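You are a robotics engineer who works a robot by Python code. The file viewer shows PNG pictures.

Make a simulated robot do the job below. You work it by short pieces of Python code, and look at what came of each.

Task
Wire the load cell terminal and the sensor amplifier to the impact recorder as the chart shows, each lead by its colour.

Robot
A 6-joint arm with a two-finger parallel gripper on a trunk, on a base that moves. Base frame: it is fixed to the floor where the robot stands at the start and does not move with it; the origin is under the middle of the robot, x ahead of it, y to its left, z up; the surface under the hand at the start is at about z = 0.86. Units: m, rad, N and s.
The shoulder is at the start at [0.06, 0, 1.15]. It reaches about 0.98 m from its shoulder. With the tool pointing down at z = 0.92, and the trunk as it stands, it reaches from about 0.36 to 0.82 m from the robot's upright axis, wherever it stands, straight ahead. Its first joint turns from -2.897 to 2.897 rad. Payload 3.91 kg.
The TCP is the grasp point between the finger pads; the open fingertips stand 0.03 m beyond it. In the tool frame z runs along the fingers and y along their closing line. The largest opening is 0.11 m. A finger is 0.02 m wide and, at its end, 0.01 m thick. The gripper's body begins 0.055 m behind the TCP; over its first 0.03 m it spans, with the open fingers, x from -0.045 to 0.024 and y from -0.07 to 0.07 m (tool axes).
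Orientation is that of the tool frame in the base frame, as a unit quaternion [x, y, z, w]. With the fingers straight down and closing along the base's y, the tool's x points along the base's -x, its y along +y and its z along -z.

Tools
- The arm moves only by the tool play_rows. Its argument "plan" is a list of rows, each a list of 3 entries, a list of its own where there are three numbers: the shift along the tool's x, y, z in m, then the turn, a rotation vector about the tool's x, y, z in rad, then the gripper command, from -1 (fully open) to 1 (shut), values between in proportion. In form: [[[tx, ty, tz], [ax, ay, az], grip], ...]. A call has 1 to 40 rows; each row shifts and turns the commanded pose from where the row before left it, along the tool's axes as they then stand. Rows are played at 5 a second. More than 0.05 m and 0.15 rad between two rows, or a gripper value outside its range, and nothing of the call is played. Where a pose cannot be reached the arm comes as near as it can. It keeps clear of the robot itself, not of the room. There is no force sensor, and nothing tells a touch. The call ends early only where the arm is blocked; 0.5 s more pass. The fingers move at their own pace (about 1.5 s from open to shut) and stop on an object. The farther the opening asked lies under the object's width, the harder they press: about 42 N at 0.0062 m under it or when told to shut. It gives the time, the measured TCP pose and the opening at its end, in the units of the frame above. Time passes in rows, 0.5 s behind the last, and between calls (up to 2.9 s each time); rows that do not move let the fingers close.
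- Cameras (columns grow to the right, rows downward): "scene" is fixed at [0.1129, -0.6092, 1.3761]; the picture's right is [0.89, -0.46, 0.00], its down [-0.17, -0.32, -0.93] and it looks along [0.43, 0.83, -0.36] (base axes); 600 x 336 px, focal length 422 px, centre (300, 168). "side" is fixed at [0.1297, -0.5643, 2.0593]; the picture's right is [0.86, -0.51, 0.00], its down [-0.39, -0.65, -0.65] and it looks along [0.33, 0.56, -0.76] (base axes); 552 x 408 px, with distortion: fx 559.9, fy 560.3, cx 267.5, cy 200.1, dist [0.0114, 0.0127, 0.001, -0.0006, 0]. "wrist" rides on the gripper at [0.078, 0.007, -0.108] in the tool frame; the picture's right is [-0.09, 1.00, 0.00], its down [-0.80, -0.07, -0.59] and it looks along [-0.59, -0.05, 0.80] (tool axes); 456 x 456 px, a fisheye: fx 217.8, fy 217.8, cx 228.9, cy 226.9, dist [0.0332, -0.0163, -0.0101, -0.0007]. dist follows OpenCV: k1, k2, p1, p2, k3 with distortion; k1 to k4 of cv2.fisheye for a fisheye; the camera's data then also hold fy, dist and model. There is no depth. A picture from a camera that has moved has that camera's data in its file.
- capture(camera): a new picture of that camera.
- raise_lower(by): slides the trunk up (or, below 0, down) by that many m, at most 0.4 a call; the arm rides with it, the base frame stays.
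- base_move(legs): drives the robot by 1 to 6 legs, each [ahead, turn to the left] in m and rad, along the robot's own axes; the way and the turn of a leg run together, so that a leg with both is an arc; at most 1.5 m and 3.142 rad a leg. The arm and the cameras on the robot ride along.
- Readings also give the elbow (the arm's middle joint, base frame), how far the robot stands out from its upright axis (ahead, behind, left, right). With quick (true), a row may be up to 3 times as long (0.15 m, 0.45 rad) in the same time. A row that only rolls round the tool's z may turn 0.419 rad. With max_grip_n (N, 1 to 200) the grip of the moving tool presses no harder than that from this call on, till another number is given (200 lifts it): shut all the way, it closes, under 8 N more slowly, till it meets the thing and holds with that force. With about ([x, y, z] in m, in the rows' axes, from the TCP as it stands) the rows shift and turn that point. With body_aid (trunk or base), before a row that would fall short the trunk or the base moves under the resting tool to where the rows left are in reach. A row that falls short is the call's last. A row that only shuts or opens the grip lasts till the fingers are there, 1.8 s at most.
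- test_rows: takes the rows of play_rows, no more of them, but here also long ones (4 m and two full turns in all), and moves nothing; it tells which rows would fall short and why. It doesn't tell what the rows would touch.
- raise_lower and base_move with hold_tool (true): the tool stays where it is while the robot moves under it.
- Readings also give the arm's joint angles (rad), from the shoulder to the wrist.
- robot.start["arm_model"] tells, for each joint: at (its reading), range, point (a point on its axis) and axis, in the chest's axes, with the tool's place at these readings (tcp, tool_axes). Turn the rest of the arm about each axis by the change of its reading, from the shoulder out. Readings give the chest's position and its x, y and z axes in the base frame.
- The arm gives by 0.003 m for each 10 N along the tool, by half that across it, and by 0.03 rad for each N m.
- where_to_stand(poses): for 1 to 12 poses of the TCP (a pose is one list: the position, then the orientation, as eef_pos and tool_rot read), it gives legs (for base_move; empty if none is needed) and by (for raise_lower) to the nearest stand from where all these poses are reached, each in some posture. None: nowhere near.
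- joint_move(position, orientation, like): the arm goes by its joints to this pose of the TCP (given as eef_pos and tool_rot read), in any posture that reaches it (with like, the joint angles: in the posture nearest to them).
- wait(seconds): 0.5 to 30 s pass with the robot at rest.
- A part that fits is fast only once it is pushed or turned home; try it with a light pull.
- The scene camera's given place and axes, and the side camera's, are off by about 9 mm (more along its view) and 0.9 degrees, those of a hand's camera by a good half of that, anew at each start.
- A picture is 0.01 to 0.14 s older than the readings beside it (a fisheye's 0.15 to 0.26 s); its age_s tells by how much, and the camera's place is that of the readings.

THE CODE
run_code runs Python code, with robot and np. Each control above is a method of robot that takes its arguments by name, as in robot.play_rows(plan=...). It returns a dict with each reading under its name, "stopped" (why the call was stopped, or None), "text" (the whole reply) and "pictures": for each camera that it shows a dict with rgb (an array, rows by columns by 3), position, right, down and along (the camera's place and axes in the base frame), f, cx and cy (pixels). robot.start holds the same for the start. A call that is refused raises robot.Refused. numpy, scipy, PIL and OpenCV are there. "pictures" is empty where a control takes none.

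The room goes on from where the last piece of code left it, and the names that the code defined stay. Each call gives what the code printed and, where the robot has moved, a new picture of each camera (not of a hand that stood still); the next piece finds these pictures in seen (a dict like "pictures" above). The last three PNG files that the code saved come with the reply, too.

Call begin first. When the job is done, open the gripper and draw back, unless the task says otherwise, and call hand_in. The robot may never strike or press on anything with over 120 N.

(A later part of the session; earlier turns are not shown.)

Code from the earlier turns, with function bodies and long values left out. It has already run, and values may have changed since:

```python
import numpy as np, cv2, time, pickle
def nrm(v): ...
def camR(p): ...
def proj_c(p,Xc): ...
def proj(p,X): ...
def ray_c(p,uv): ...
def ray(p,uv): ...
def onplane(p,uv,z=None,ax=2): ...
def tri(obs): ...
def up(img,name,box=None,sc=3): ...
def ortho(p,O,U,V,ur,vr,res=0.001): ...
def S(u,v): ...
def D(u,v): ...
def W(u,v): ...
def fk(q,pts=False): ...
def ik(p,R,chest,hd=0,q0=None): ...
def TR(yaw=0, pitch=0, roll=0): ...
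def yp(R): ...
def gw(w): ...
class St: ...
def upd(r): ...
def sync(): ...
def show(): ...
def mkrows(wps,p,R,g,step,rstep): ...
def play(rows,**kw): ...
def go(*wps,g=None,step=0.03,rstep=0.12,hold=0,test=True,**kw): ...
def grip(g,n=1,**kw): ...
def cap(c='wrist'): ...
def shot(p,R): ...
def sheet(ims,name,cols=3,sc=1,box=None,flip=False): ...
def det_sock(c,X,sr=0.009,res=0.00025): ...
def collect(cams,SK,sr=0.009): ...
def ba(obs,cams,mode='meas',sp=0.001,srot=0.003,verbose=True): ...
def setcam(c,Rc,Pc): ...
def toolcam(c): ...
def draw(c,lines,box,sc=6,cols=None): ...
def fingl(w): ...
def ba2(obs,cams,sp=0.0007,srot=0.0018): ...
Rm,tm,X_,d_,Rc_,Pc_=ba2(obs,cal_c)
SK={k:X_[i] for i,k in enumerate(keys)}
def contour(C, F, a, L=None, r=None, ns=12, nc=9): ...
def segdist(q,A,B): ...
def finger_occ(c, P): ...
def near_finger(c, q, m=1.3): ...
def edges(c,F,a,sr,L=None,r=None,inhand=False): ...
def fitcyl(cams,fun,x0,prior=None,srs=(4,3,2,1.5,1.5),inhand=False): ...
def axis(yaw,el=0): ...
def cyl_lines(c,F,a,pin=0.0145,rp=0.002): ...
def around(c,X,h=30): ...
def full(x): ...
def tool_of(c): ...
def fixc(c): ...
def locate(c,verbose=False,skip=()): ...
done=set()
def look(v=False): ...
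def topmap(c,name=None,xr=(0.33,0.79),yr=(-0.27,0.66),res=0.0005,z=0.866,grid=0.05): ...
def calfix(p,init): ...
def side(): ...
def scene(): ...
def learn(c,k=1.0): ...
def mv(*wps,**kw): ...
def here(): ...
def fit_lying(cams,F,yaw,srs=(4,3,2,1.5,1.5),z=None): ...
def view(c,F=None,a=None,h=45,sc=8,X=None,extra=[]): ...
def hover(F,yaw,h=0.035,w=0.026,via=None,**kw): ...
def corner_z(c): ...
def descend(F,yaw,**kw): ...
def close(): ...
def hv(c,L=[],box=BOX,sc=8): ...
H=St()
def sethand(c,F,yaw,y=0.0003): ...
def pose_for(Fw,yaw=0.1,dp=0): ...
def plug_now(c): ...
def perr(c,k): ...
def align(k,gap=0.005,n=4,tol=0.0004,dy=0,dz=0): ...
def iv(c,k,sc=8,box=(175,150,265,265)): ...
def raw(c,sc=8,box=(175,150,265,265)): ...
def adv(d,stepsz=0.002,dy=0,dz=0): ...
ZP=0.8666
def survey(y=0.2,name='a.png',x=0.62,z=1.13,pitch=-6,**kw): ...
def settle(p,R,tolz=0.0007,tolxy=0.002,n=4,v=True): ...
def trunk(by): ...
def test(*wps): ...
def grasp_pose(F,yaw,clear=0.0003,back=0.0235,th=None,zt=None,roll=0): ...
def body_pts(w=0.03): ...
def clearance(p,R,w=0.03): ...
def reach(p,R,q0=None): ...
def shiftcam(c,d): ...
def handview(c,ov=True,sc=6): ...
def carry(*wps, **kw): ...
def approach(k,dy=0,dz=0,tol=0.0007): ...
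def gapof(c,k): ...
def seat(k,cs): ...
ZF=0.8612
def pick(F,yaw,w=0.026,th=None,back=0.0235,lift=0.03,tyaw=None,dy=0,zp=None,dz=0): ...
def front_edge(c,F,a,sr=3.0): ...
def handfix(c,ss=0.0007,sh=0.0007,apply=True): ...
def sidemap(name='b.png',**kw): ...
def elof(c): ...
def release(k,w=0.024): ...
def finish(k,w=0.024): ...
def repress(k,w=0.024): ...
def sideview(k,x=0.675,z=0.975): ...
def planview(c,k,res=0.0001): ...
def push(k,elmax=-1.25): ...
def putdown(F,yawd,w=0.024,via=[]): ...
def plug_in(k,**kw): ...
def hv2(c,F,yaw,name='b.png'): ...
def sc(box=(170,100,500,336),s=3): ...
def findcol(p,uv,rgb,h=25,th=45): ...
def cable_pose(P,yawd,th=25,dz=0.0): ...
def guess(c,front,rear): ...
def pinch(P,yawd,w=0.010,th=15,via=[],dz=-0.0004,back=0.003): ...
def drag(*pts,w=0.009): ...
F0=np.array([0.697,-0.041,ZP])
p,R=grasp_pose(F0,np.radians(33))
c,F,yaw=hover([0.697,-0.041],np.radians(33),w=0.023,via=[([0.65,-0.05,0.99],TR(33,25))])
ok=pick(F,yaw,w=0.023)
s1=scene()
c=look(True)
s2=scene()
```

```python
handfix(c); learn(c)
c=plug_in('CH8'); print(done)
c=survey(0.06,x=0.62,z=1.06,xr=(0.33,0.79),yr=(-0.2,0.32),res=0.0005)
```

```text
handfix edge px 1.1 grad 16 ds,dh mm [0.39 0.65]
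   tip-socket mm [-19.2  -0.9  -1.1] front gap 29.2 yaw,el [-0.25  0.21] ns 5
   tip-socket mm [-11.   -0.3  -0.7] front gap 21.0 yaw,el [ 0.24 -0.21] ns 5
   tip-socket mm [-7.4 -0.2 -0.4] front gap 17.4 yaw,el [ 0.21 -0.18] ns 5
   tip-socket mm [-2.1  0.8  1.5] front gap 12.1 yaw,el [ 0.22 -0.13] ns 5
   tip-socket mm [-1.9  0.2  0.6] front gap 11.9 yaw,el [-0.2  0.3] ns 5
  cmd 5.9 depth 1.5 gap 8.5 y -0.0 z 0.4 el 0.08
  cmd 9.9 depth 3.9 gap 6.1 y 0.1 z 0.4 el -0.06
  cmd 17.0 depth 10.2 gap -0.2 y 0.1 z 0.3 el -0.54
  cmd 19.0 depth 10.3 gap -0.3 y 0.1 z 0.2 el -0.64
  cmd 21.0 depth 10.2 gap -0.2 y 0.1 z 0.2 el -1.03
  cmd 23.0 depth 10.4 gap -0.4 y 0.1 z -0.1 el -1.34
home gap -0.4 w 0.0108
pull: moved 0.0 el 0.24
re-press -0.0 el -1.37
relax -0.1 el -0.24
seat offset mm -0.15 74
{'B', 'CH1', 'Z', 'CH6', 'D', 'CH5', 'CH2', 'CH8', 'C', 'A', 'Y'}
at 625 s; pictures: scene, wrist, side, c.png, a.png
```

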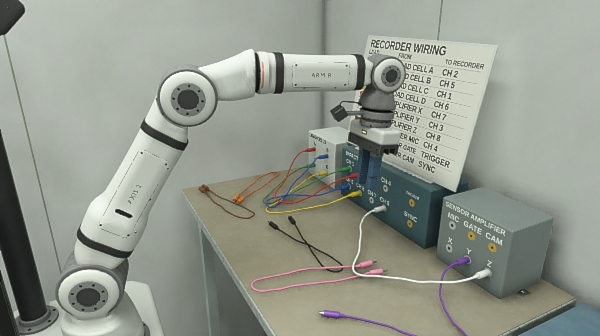

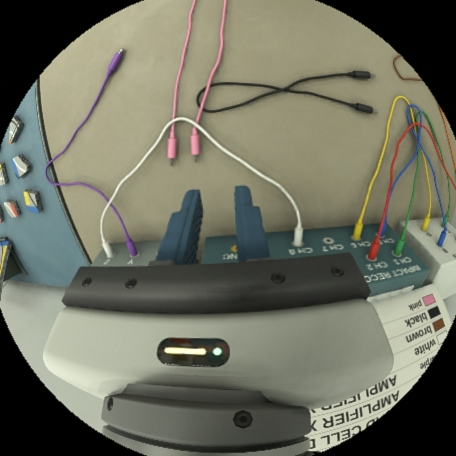

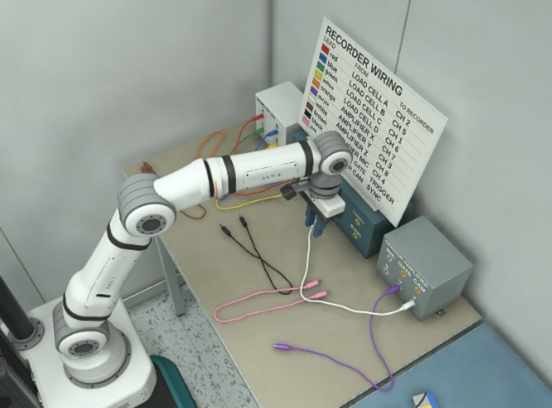

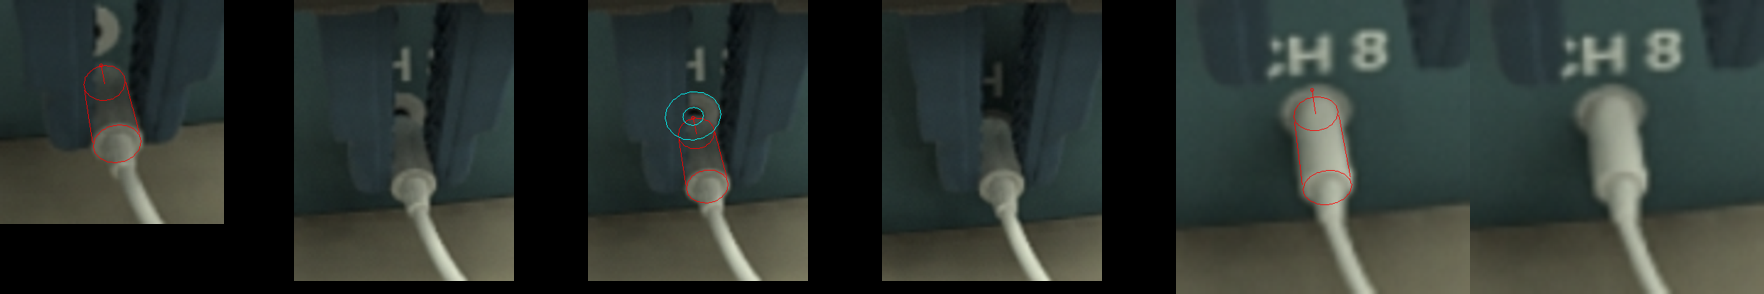

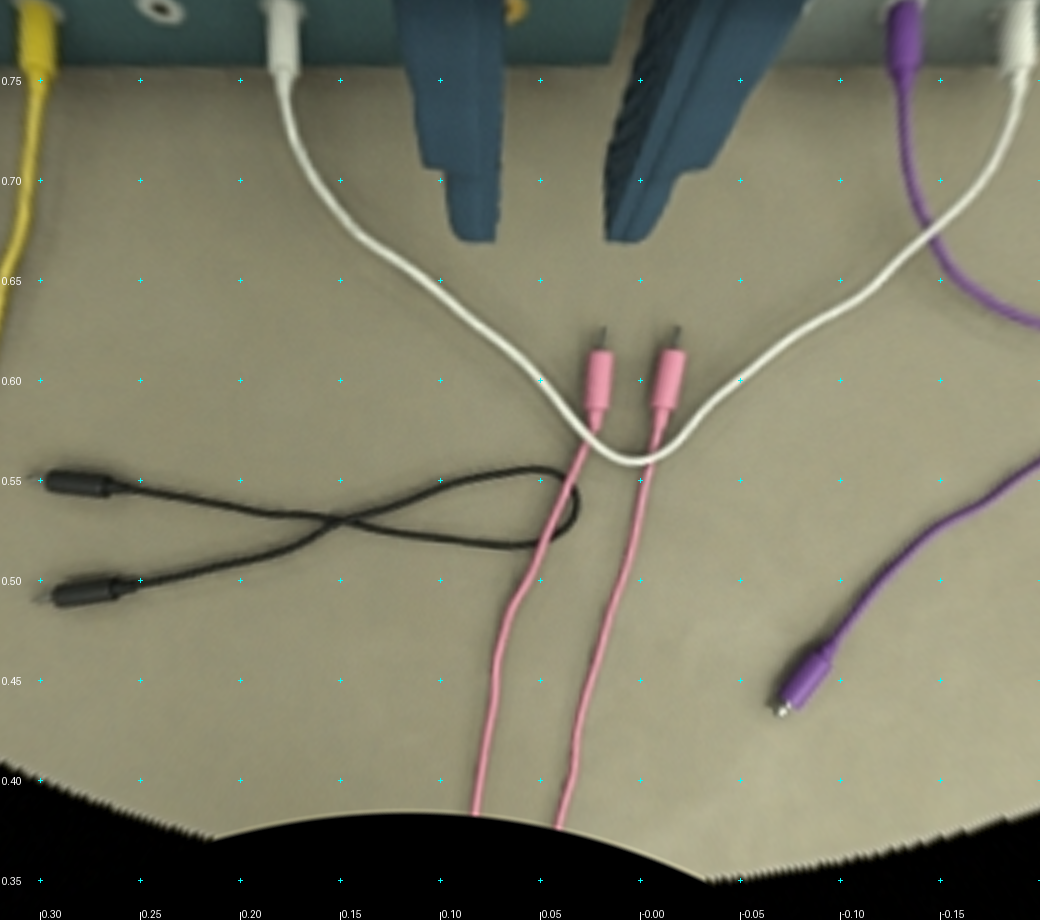

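```python
PIN=0.0145
c,F,yaw=hover([0.614,-0.017],np.radians(-8),w=0.021,via=[([0.60,-0.01,1.0],TR(-8,25))]); hv2(c,F,yaw)
topmap(c,'a.png',xr=(0.54,0.66),yr=(-0.08,0.08),res=0.0002,z=0.866,grid=0.01)
```

```text
locate n 3 d [-0.1 -0.1 -0.3] [0.02 0.04 0.03] res 0.04
plug [ 0.6144 -0.0169  0.8666] -13.3 n 36 med 0.18 shift [0.4 0.1 0. ]
at 627 s; pictures: scene, wrist, side, b.png, a.png
```

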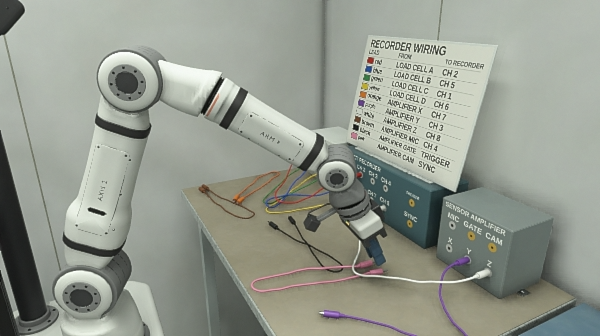

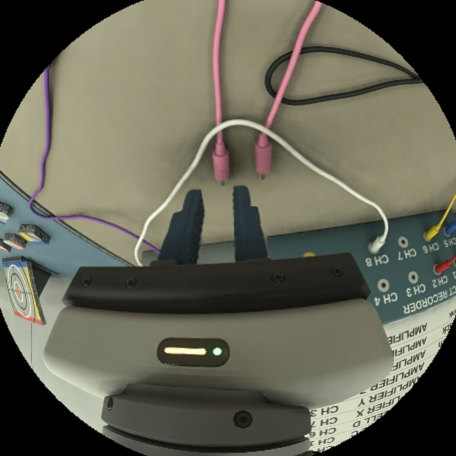

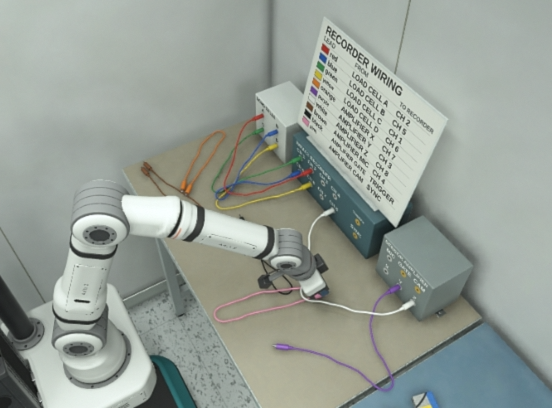

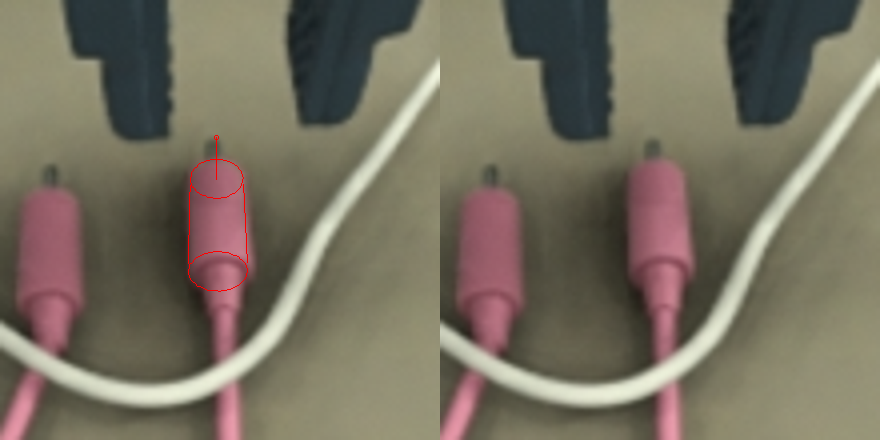

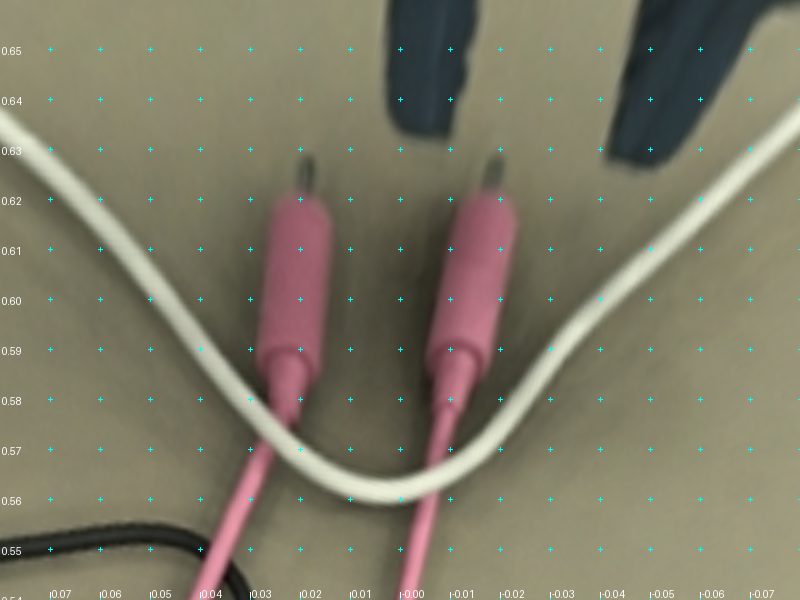

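```python
src=open('/workdir/runs/start0/libC.py').read()
src=src.replace("dz=0,lv=None):","dz=0,lv=None,fwd=0):")
src=src.replace("mv((p+[0,0,0.022],R,0.02),(p+[0,0,0.006],R,0.008),g=gw(w),hold=2)","o=axis(ty)*fwd; assert clearance(p+o,R,w)['panel']>5\n    mv((p+o+[0,0,0.022],R,0.02),(p+o+[0,0,0.006],R,0.008),g=gw(w),hold=2)")
src=src.replace("    mv((p,R,0.004),hold=2); c1=look()","    if fwd: mv((p+o+[0,0,0.001],R,0.004),hold=1)\n    mv((p,R,0.004),hold=2); c1=look()")
open('/workdir/runs/start0/libC.py','w').write(src); exec(src)
yaw=np.radians(-11); F=np.array([0.6144,-0.0170,ZP])
ok=pick(F,yaw,w=0.021,fwd=0.012,lv=[(0.012,-0.002,0.005),(0.03,-0.006,0.02)])
```

```text
pre [10.4 -0.6  6.1] ns 2
down [0.5 1.3 1.6] corner 1.6
down2 corner -1.0
width 0.0105
  locate n 2 d [ 0.2  0.1 -1.1] [-0.06  0.07 -0.01] res 0.02
corner -1.2
refit [-1.   0.8  0. ] 1.7 37
handfix edge px 2.9 grad 31 ds,dh mm [1.03 1.73]
handfix edge px 2.9 grad 27 ds,dh mm [1.03 1.73]
hand [-0.013   0.0001  0.0334] 24.81 w 0.0105
at 634 s; pictures: scene, wrist, side, a.png
```

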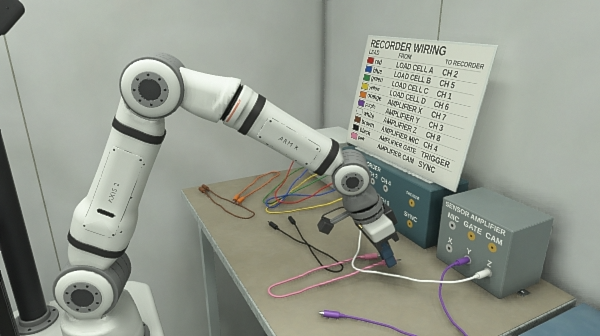

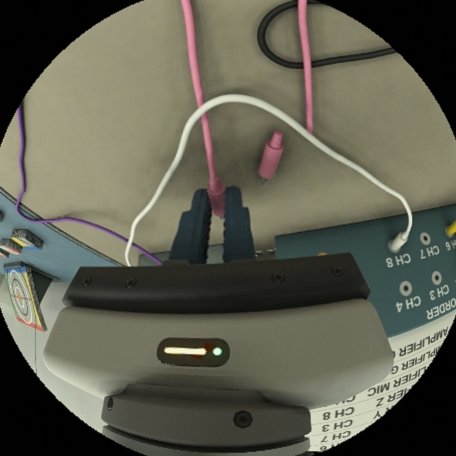

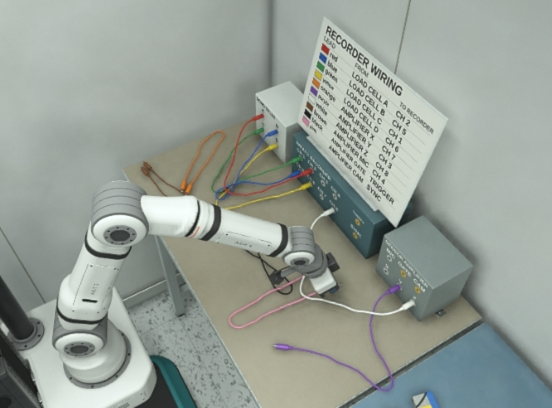

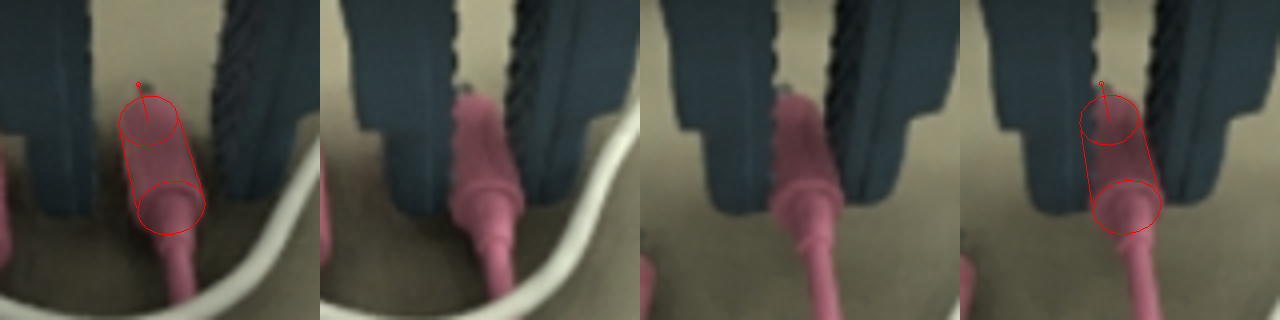

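```python
c=look(True); up(c['rgb'],'a.png',(190,20,390,220),5)
s=scene(); up(s['rgb'],'b.png',(310,225,430,305),9)
sheet([np.array(up(x['rgb'],None,(170,60,370,260),2.4)) for x in (H.c1,H.c2,H.c3,c)],'c.png',4)
```

```text
locate n 3 d [ 0.4 -0.7 -0.5] [-0.01  0.03 -0.05] res 0.02
at 634 s; pictures: a.png, b.png, c.png
```

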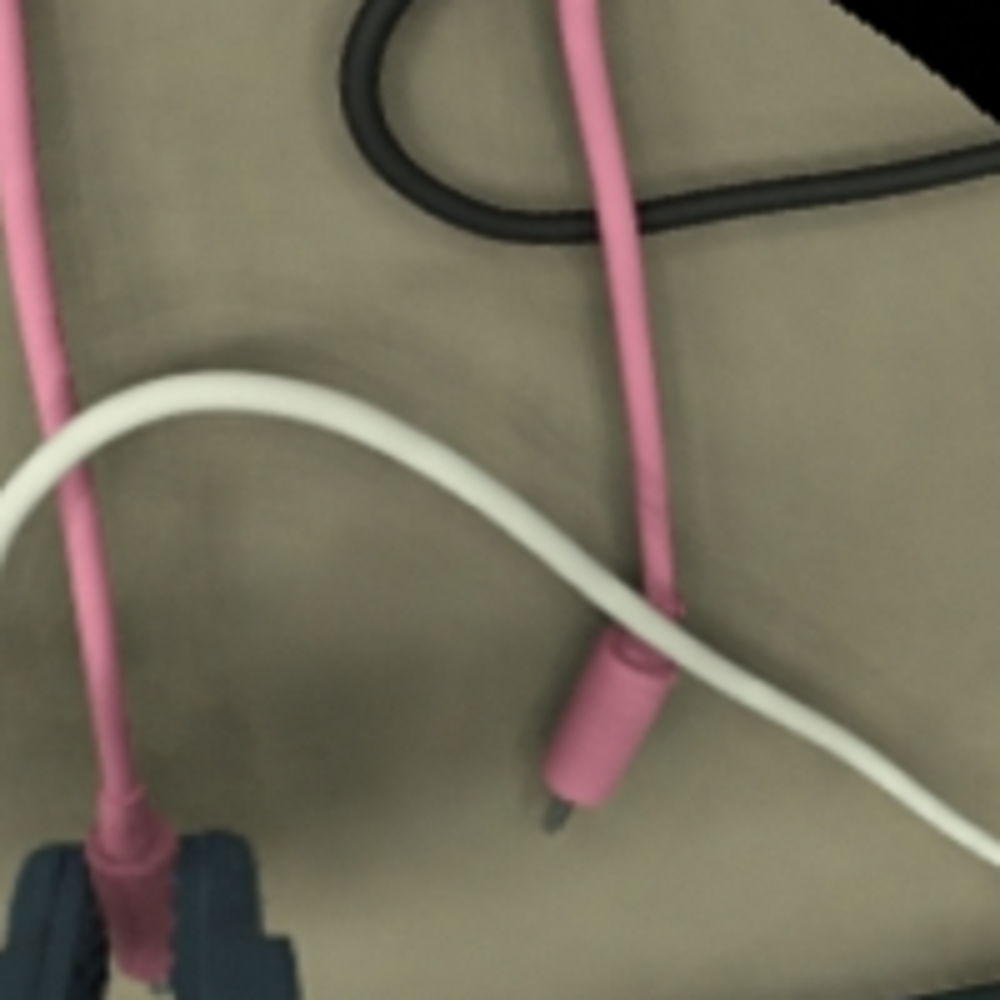

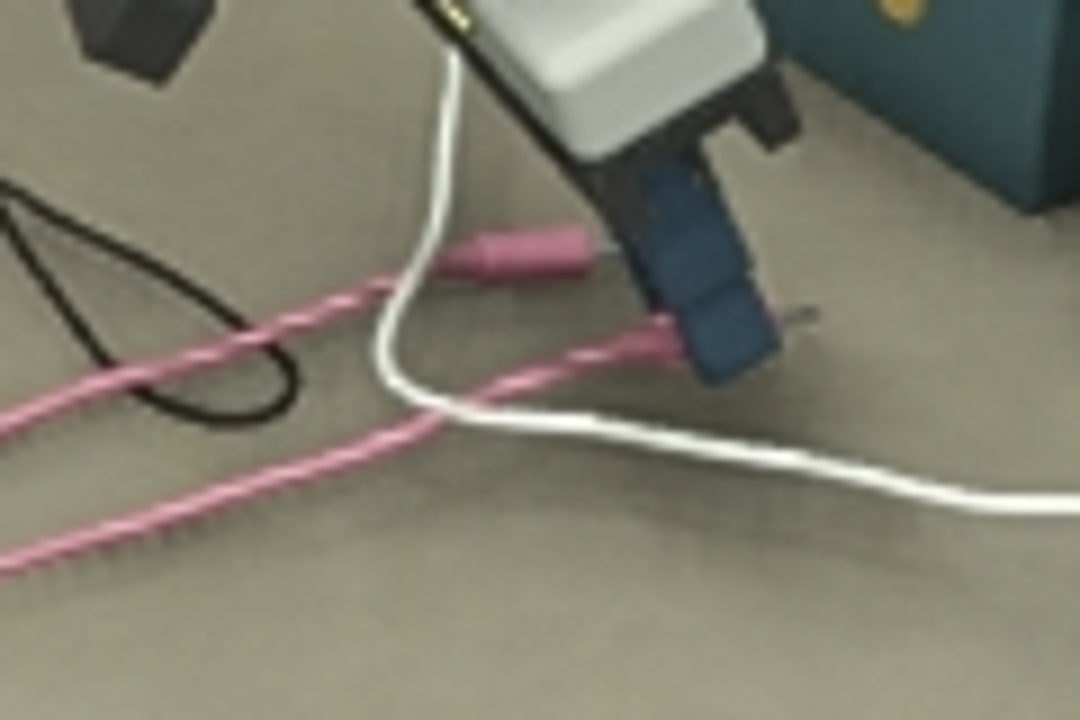

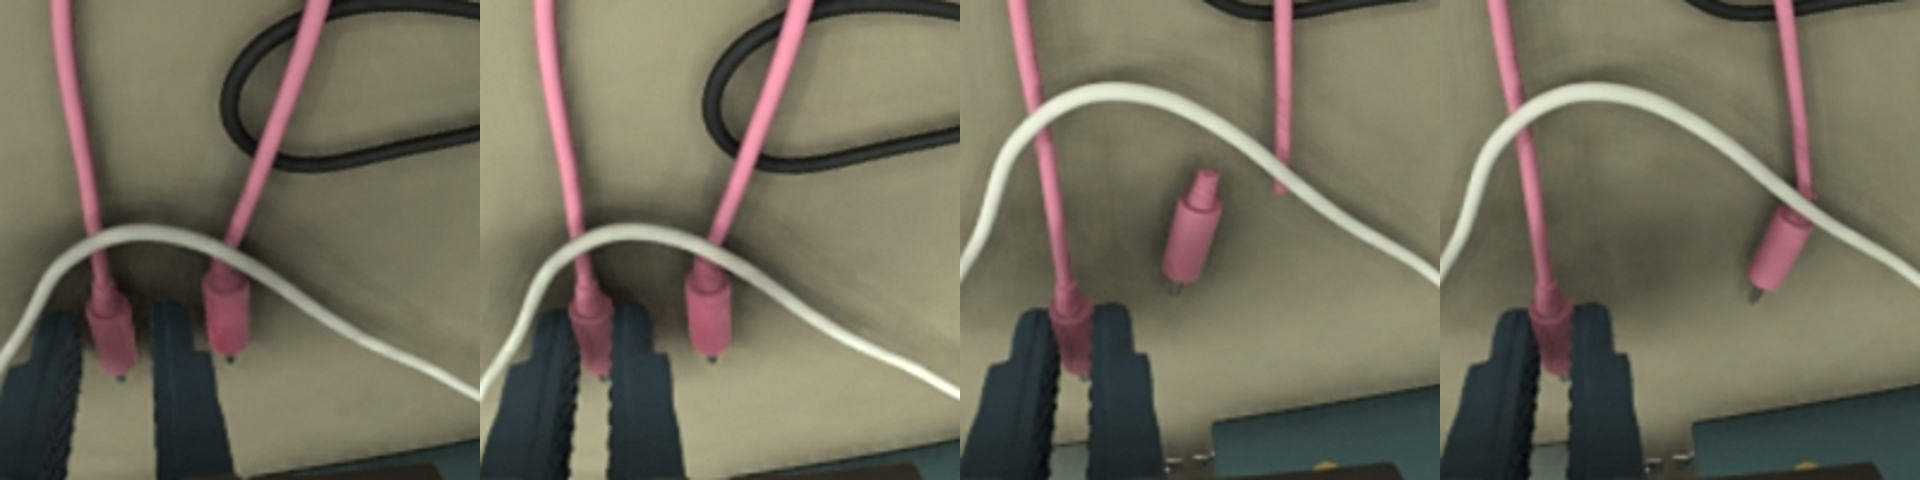

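```python
Fg,yg=guess(c,(304,176),(318,152))
print(Fg,np.degrees(yg))
F2,y2,inf=fit_lying([c],Fg,yg); print(F2,np.degrees(y2),inf['n'],inf['med'])
a=axis(y2); u=np.cross(a,[0,0,1])
im=ortho(c,F2,u,-a,(-0.015,0.015),(-0.025,0.04),res=0.00007)
im=np.ascontiguousarray(im)
for s in (0,0.010,0.012,0.014,0.016,-0.028):
    v=int((0.025-s)/0.00007); cv2.line(im,(0,v),(120,v),(255,255,0),1); cv2.putText(im,'%g'%(s*1000),(0,v-2),0,0.4,(0,0,0))
sheet([im,view(c,F2,a,h=30,sc=14)],'a.png',2)
```

```text
guess [0.6453 0.0486 0.8666] -19.9 37 0.12
[0.6453 0.0486 0.8666] -19.896605127850336
[0.6453 0.0486 0.8666] -19.938692879373644 38 0.12686920818464287
at 634 s; pictures: a.png
```

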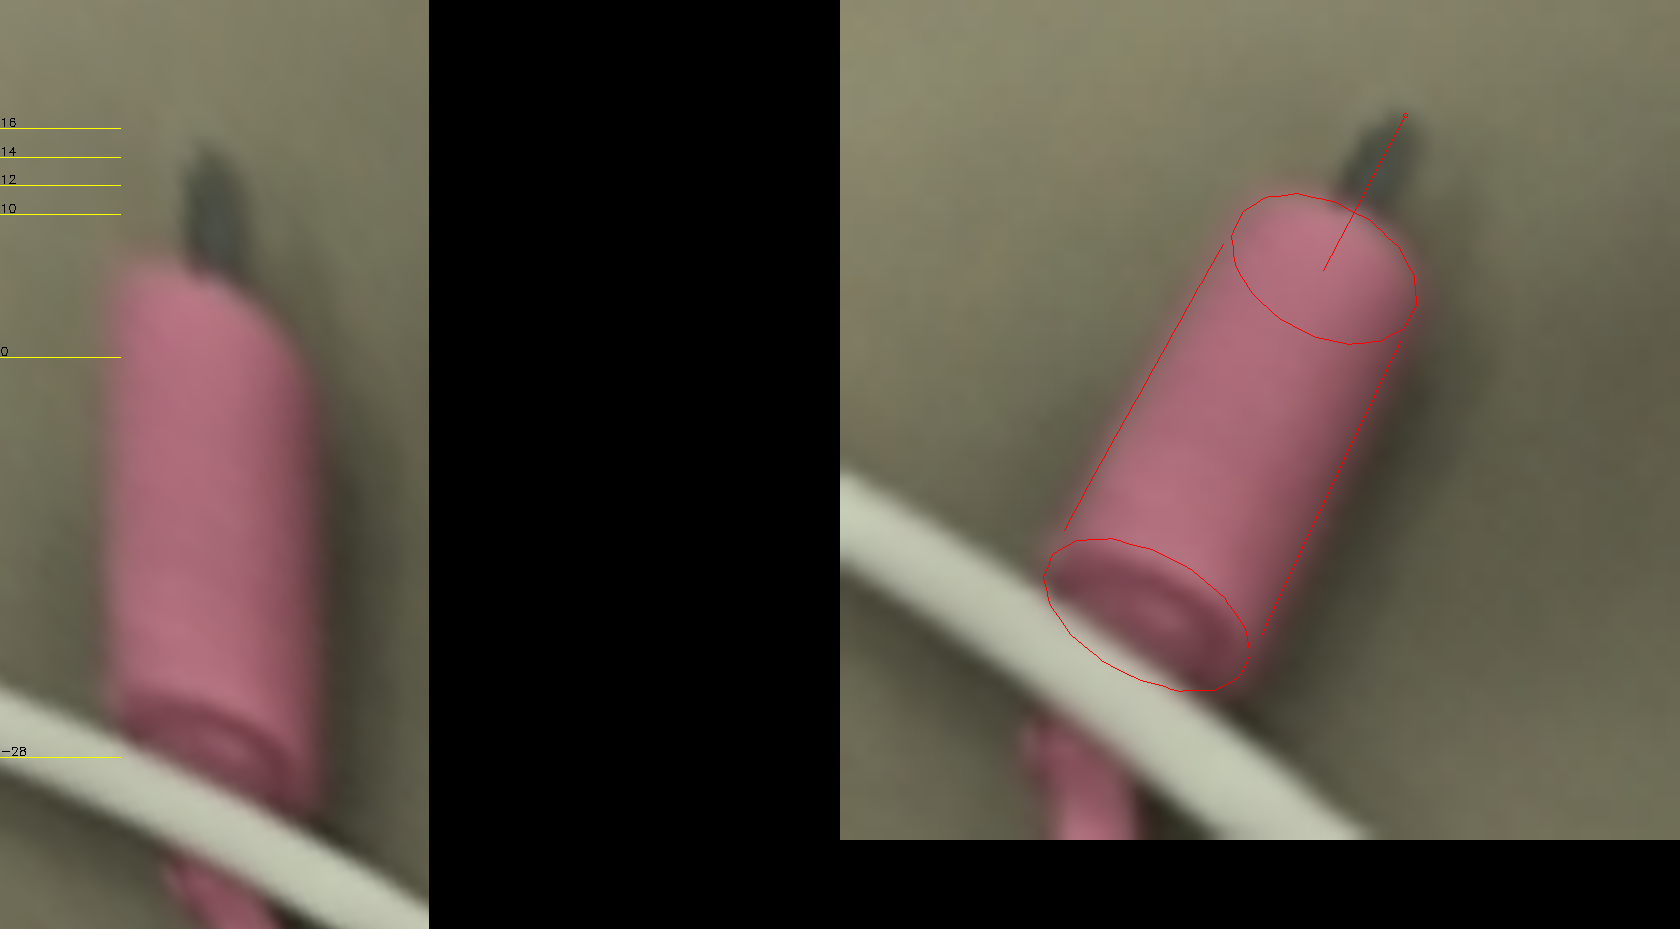

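```python
PIN=0.014
carry(([0.672,-0.05,0.905],-22),([0.695,-0.11,0.945],-18),([0.700,-0.157,0.962],0),step=0.012,hold=2)
c=look(True); perr(c,'CAM'); 
tc=setcam(c,Rm,tm)
sheet([np.ascontiguousarray(draw(tc,L,(198,180,243,232),16)[::-1,::-1]) for L in ([],cyl_lines(tc,H.F,H.a,pin=PIN))],'a.png',2)
s=scene(); up(s['rgb'],'b.png',(280,180,560,336),5)
```

```text
locate n 6 d [ 0.3 -1.1  0.8] [-0.07 -0.03  0.03] res 0.04
   tip-socket mm [-42.1   0.2   3.5] front gap 56.1 yaw,el [-0.27  0.4 ] ns 6
at 639 s; pictures: scene, wrist, side, a.png, b.png
```

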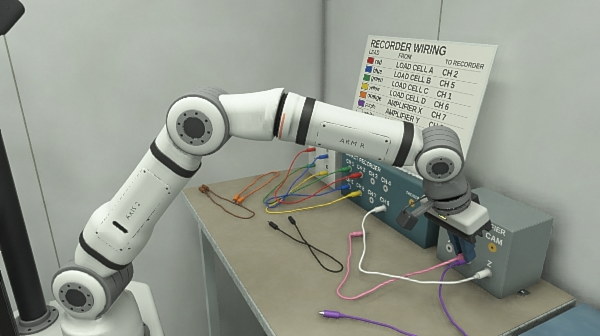

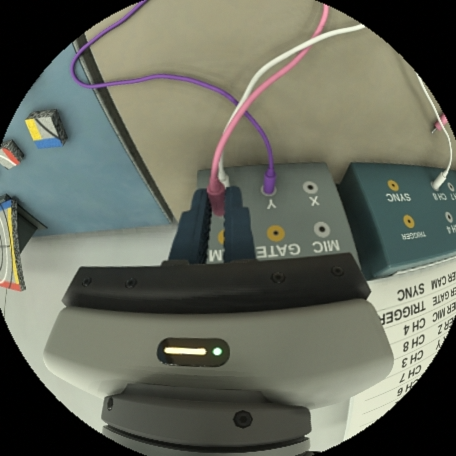

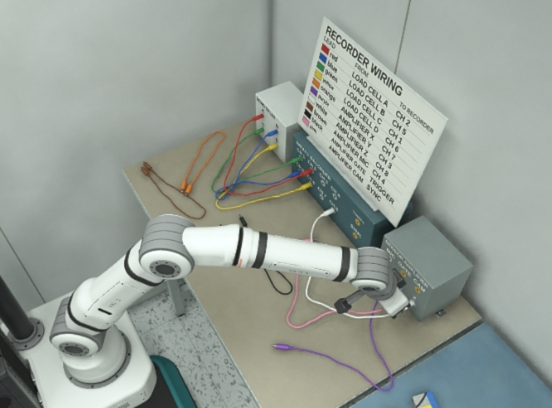

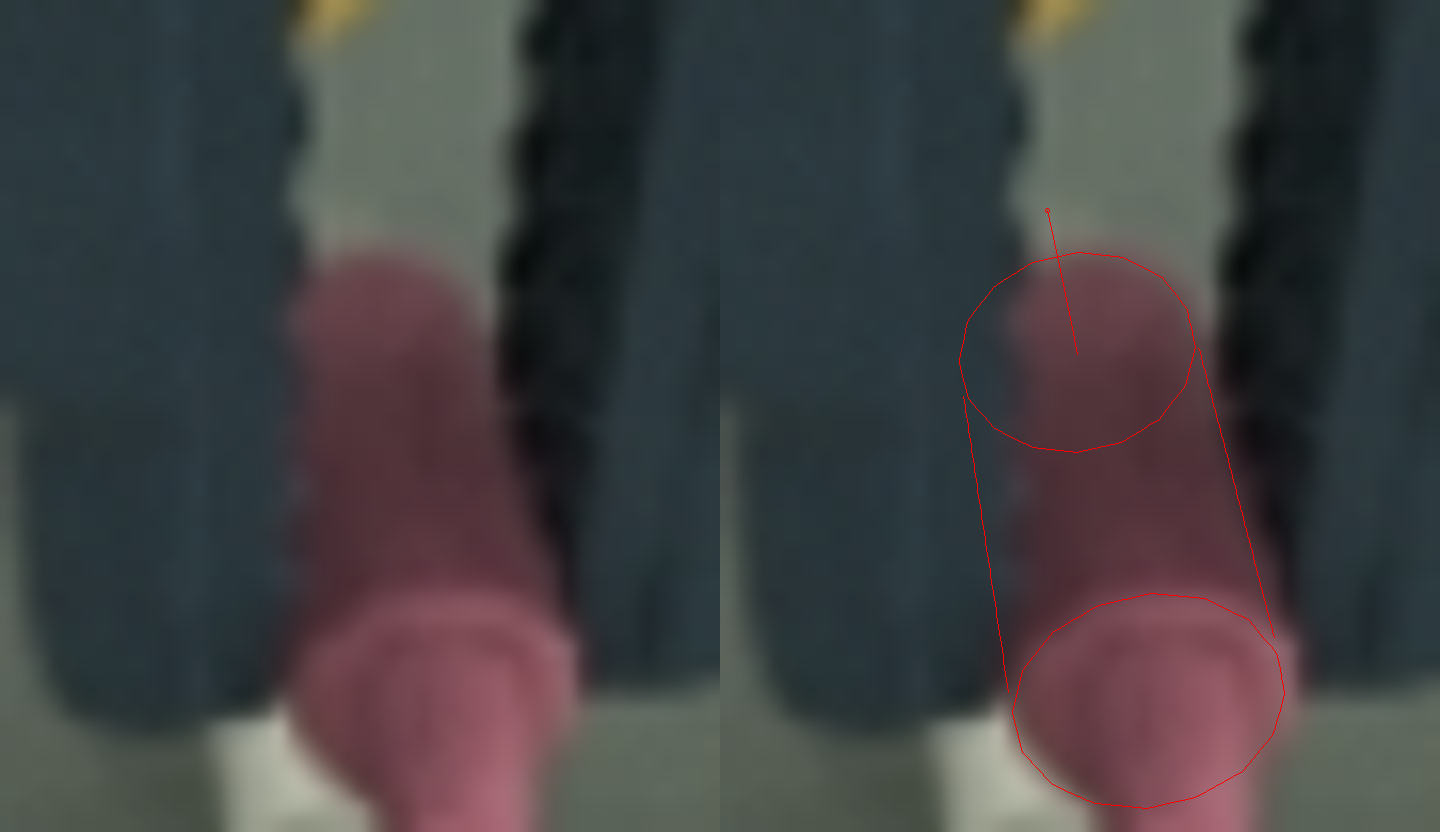

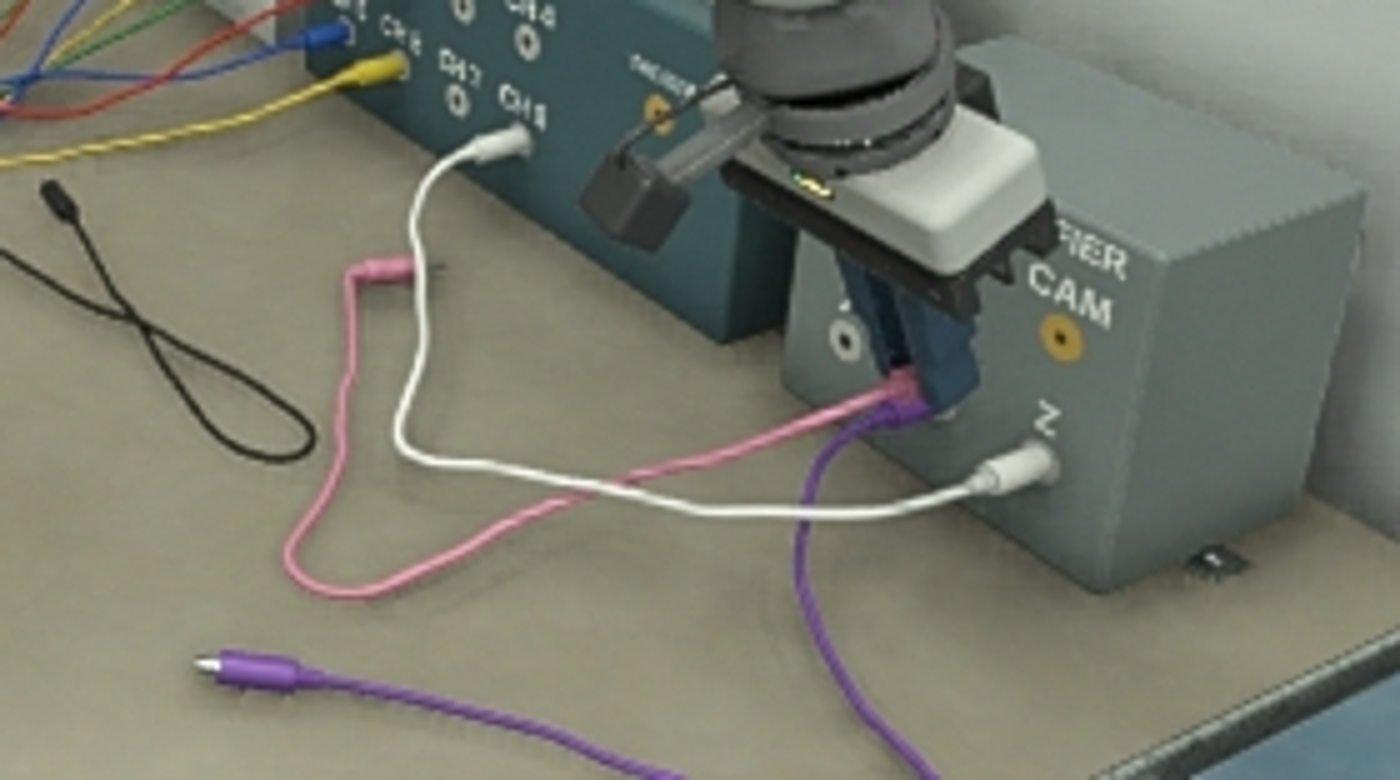

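```python
learn(c); print(clearance(*pose_for(SK['CAM'])))
c=plug_in('CAM',tol=0.0005); print(done)
```

```text
{'panel': 3.4, 'wall': 817, 'camz': 167}
   tip-socket mm [-18.7  -0.5  -1.2] front gap 32.7 yaw,el [0.15 0.12] ns 5
   tip-socket mm [-13.6   0.4   0.6] front gap 27.6 yaw,el [ 0.15 -0.29] ns 5
   tip-socket mm [-6.5  0.3  0.7] front gap 20.5 yaw,el [ 0.14 -0.31] ns 5
   tip-socket mm [-2.9 -0.9 -0.5] front gap 16.9 yaw,el [0.13 0.15] ns 5
   tip-socket mm [-2.1  0.2 -0.3] front gap 16.1 yaw,el [0.11 0.32] ns 5
  cmd 6.1 depth 2.7 gap 11.3 y 0.3 z -0.5 el 0.39
  cmd 10.1 depth 5.7 gap 8.3 y 0.4 z -0.3 el 0.15
  cmd 19.4 depth 12.4 gap 1.6 y 0.3 z -0.3 el -0.07
  cmd 21.4 depth 14.8 gap -0.8 y 0.2 z -0.2 el -0.20
  cmd 23.4 depth 14.9 gap -0.9 y 0.2 z -0.3 el -0.48
  cmd 25.4 depth 14.9 gap -0.9 y 0.2 z -0.3 el -0.70
  cmd 27.4 depth 15.2 gap -1.2 y 0.3 z -0.6 el -1.05
  cmd 29.4 depth 15.1 gap -1.1 y 0.2 z -0.6 el -1.45
home gap -1.1 w 0.0112
pull: moved 0.1 el -0.08
re-press -0.2 el -1.05
more -0.2 el -1.51
relax -0.5 el -0.02
seat offset mm -0.65 76
{'B', 'CAM', 'CH1', 'Z', 'CH6', 'D', 'CH5', 'CH2', 'CH8', 'C', 'A', 'Y'}
at 656 s; pictures: scene, wrist, side, c.png
```

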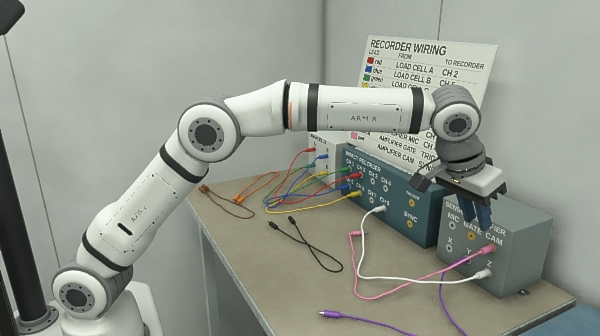

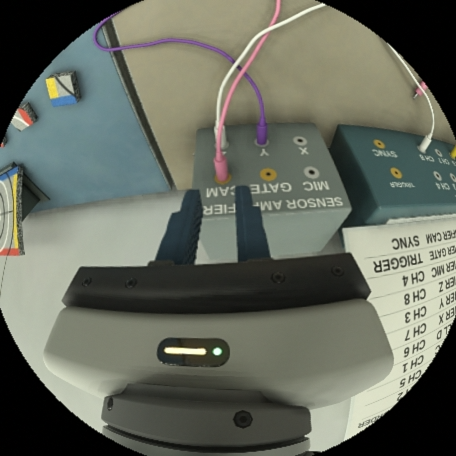

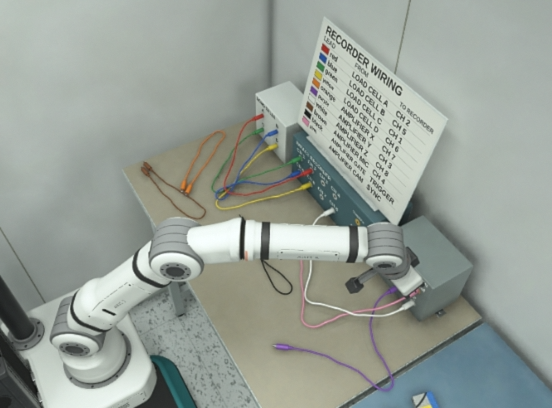

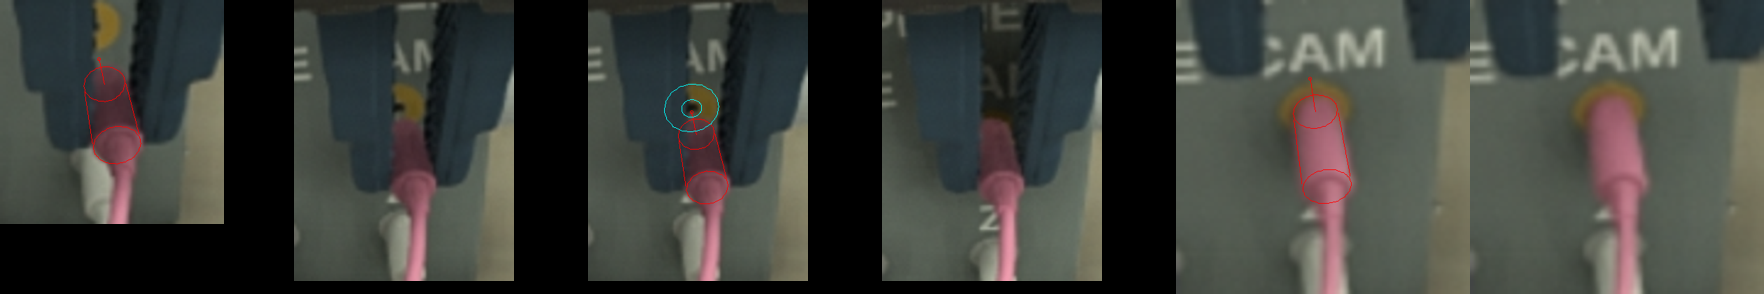

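```python
c=survey(0.13,x=0.67,z=1.03,pitch=0,xr=(0.48,0.78),yr=(-0.06,0.30),res=0.0003,grid=0.02)
```

```text
at 658 s; pictures: scene, wrist, side, a.png
```

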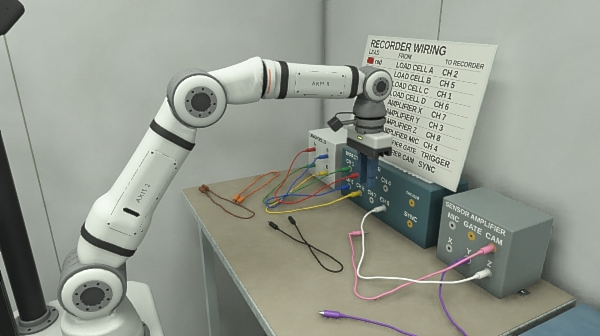

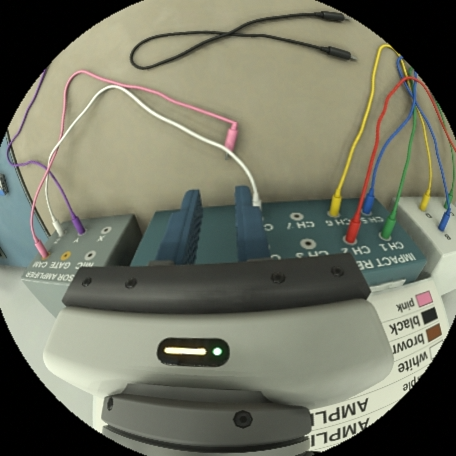

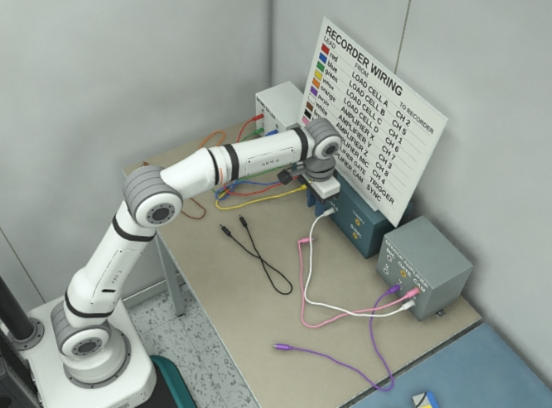

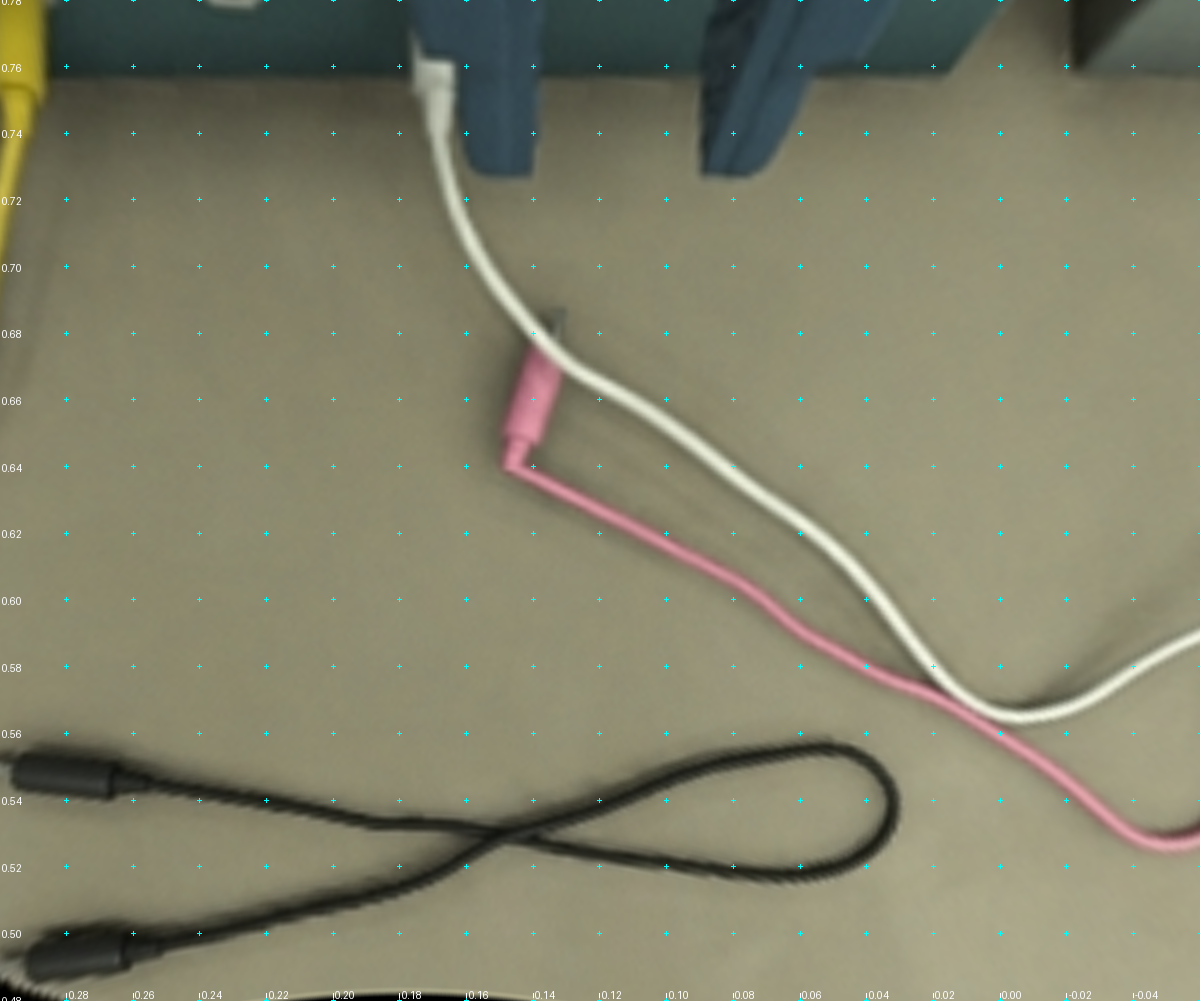

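```python
P=np.array([0.626,0.120]); R=TR(65,15); p=np.r_[P-axis(np.radians(65))[:2]*0.004,ZF]-R@np.array([0.01,0,0.03])
print(clearance(p,R,0.01),clearance(np.array([0.62,0.12,1.0]),R,0.01),reach(p,R))
mv(([0.62,0.12,1.0],TR(30,10)),(p+[0,0,0.07],R),(p+[0,0,0.04],R),g=gw(0.010),hold=2); c=look(True); learn(c)
topmap(c,'a.png',xr=(0.57,0.70),yr=(0.05,0.19),res=0.0002,z=0.864,grid=0.01)
```

```text
{'panel': 56.2, 'wall': 555, 'camz': 100} {'panel': 109.8, 'wall': 553, 'camz': 207} (array([ 0.21,  0.43,  0.  ,  1.68,  0.31,  0.99, -1.51]), np.float64(0.0))
  locate n 2 d [0.7 0.1 0.3] [-0.09 -0.05  0.02] res 0.04
at 661 s; pictures: scene, wrist, side, a.png
```

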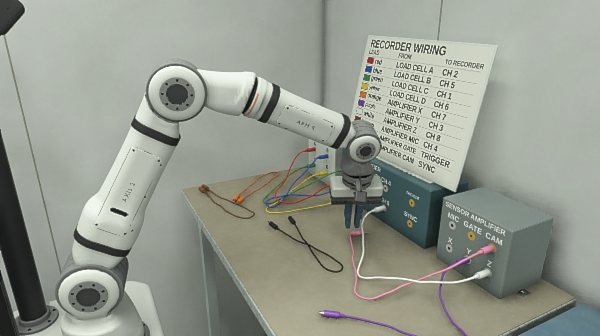

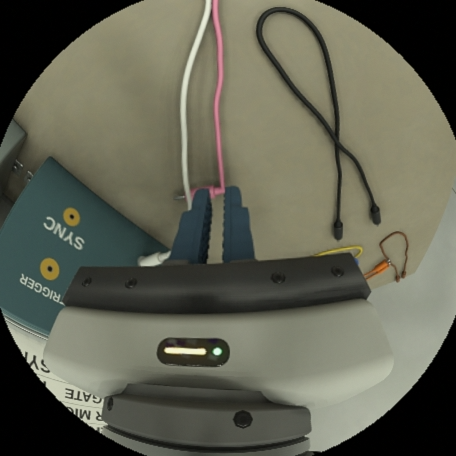

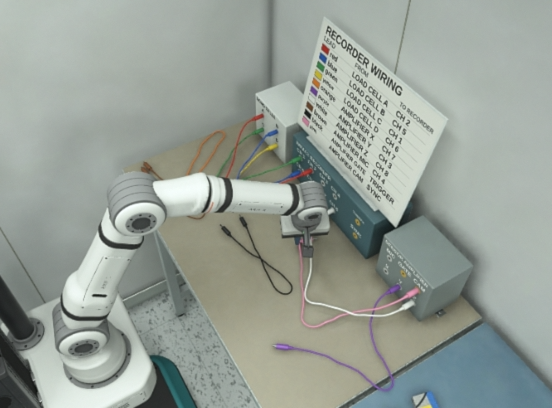

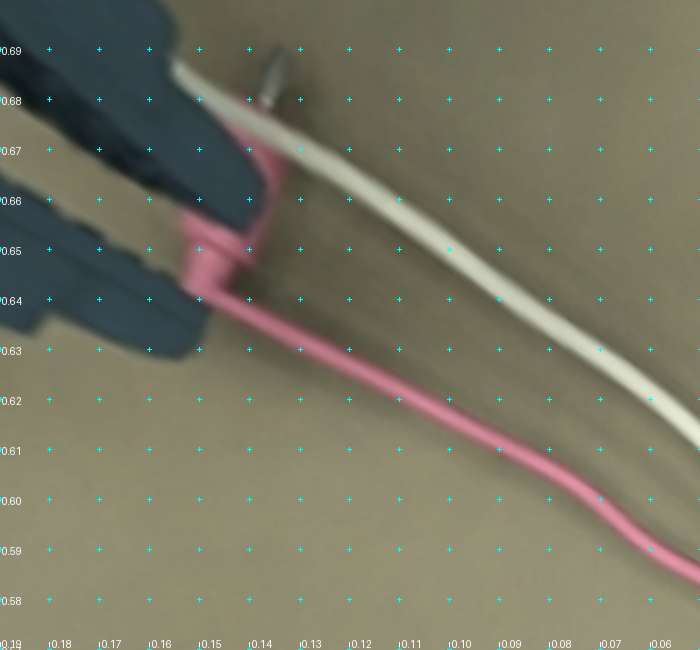

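```python
ok=pinch([0.6205,0.109],63,w=0.010); print(ok)
if ok: c=drag(([0.598,0.116],66),([0.580,0.122],70))
c=survey(0.13,x=0.65,z=1.03,pitch=0,xr=(0.48,0.78),yr=(-0.06,0.30),res=0.0003,grid=0.02)
```

```text
pinch err [-0.8  1.  -1.5]
w 0.0026
True
w 0.0026
at 673 s; pictures: scene, wrist, side, b.png, a.png
```

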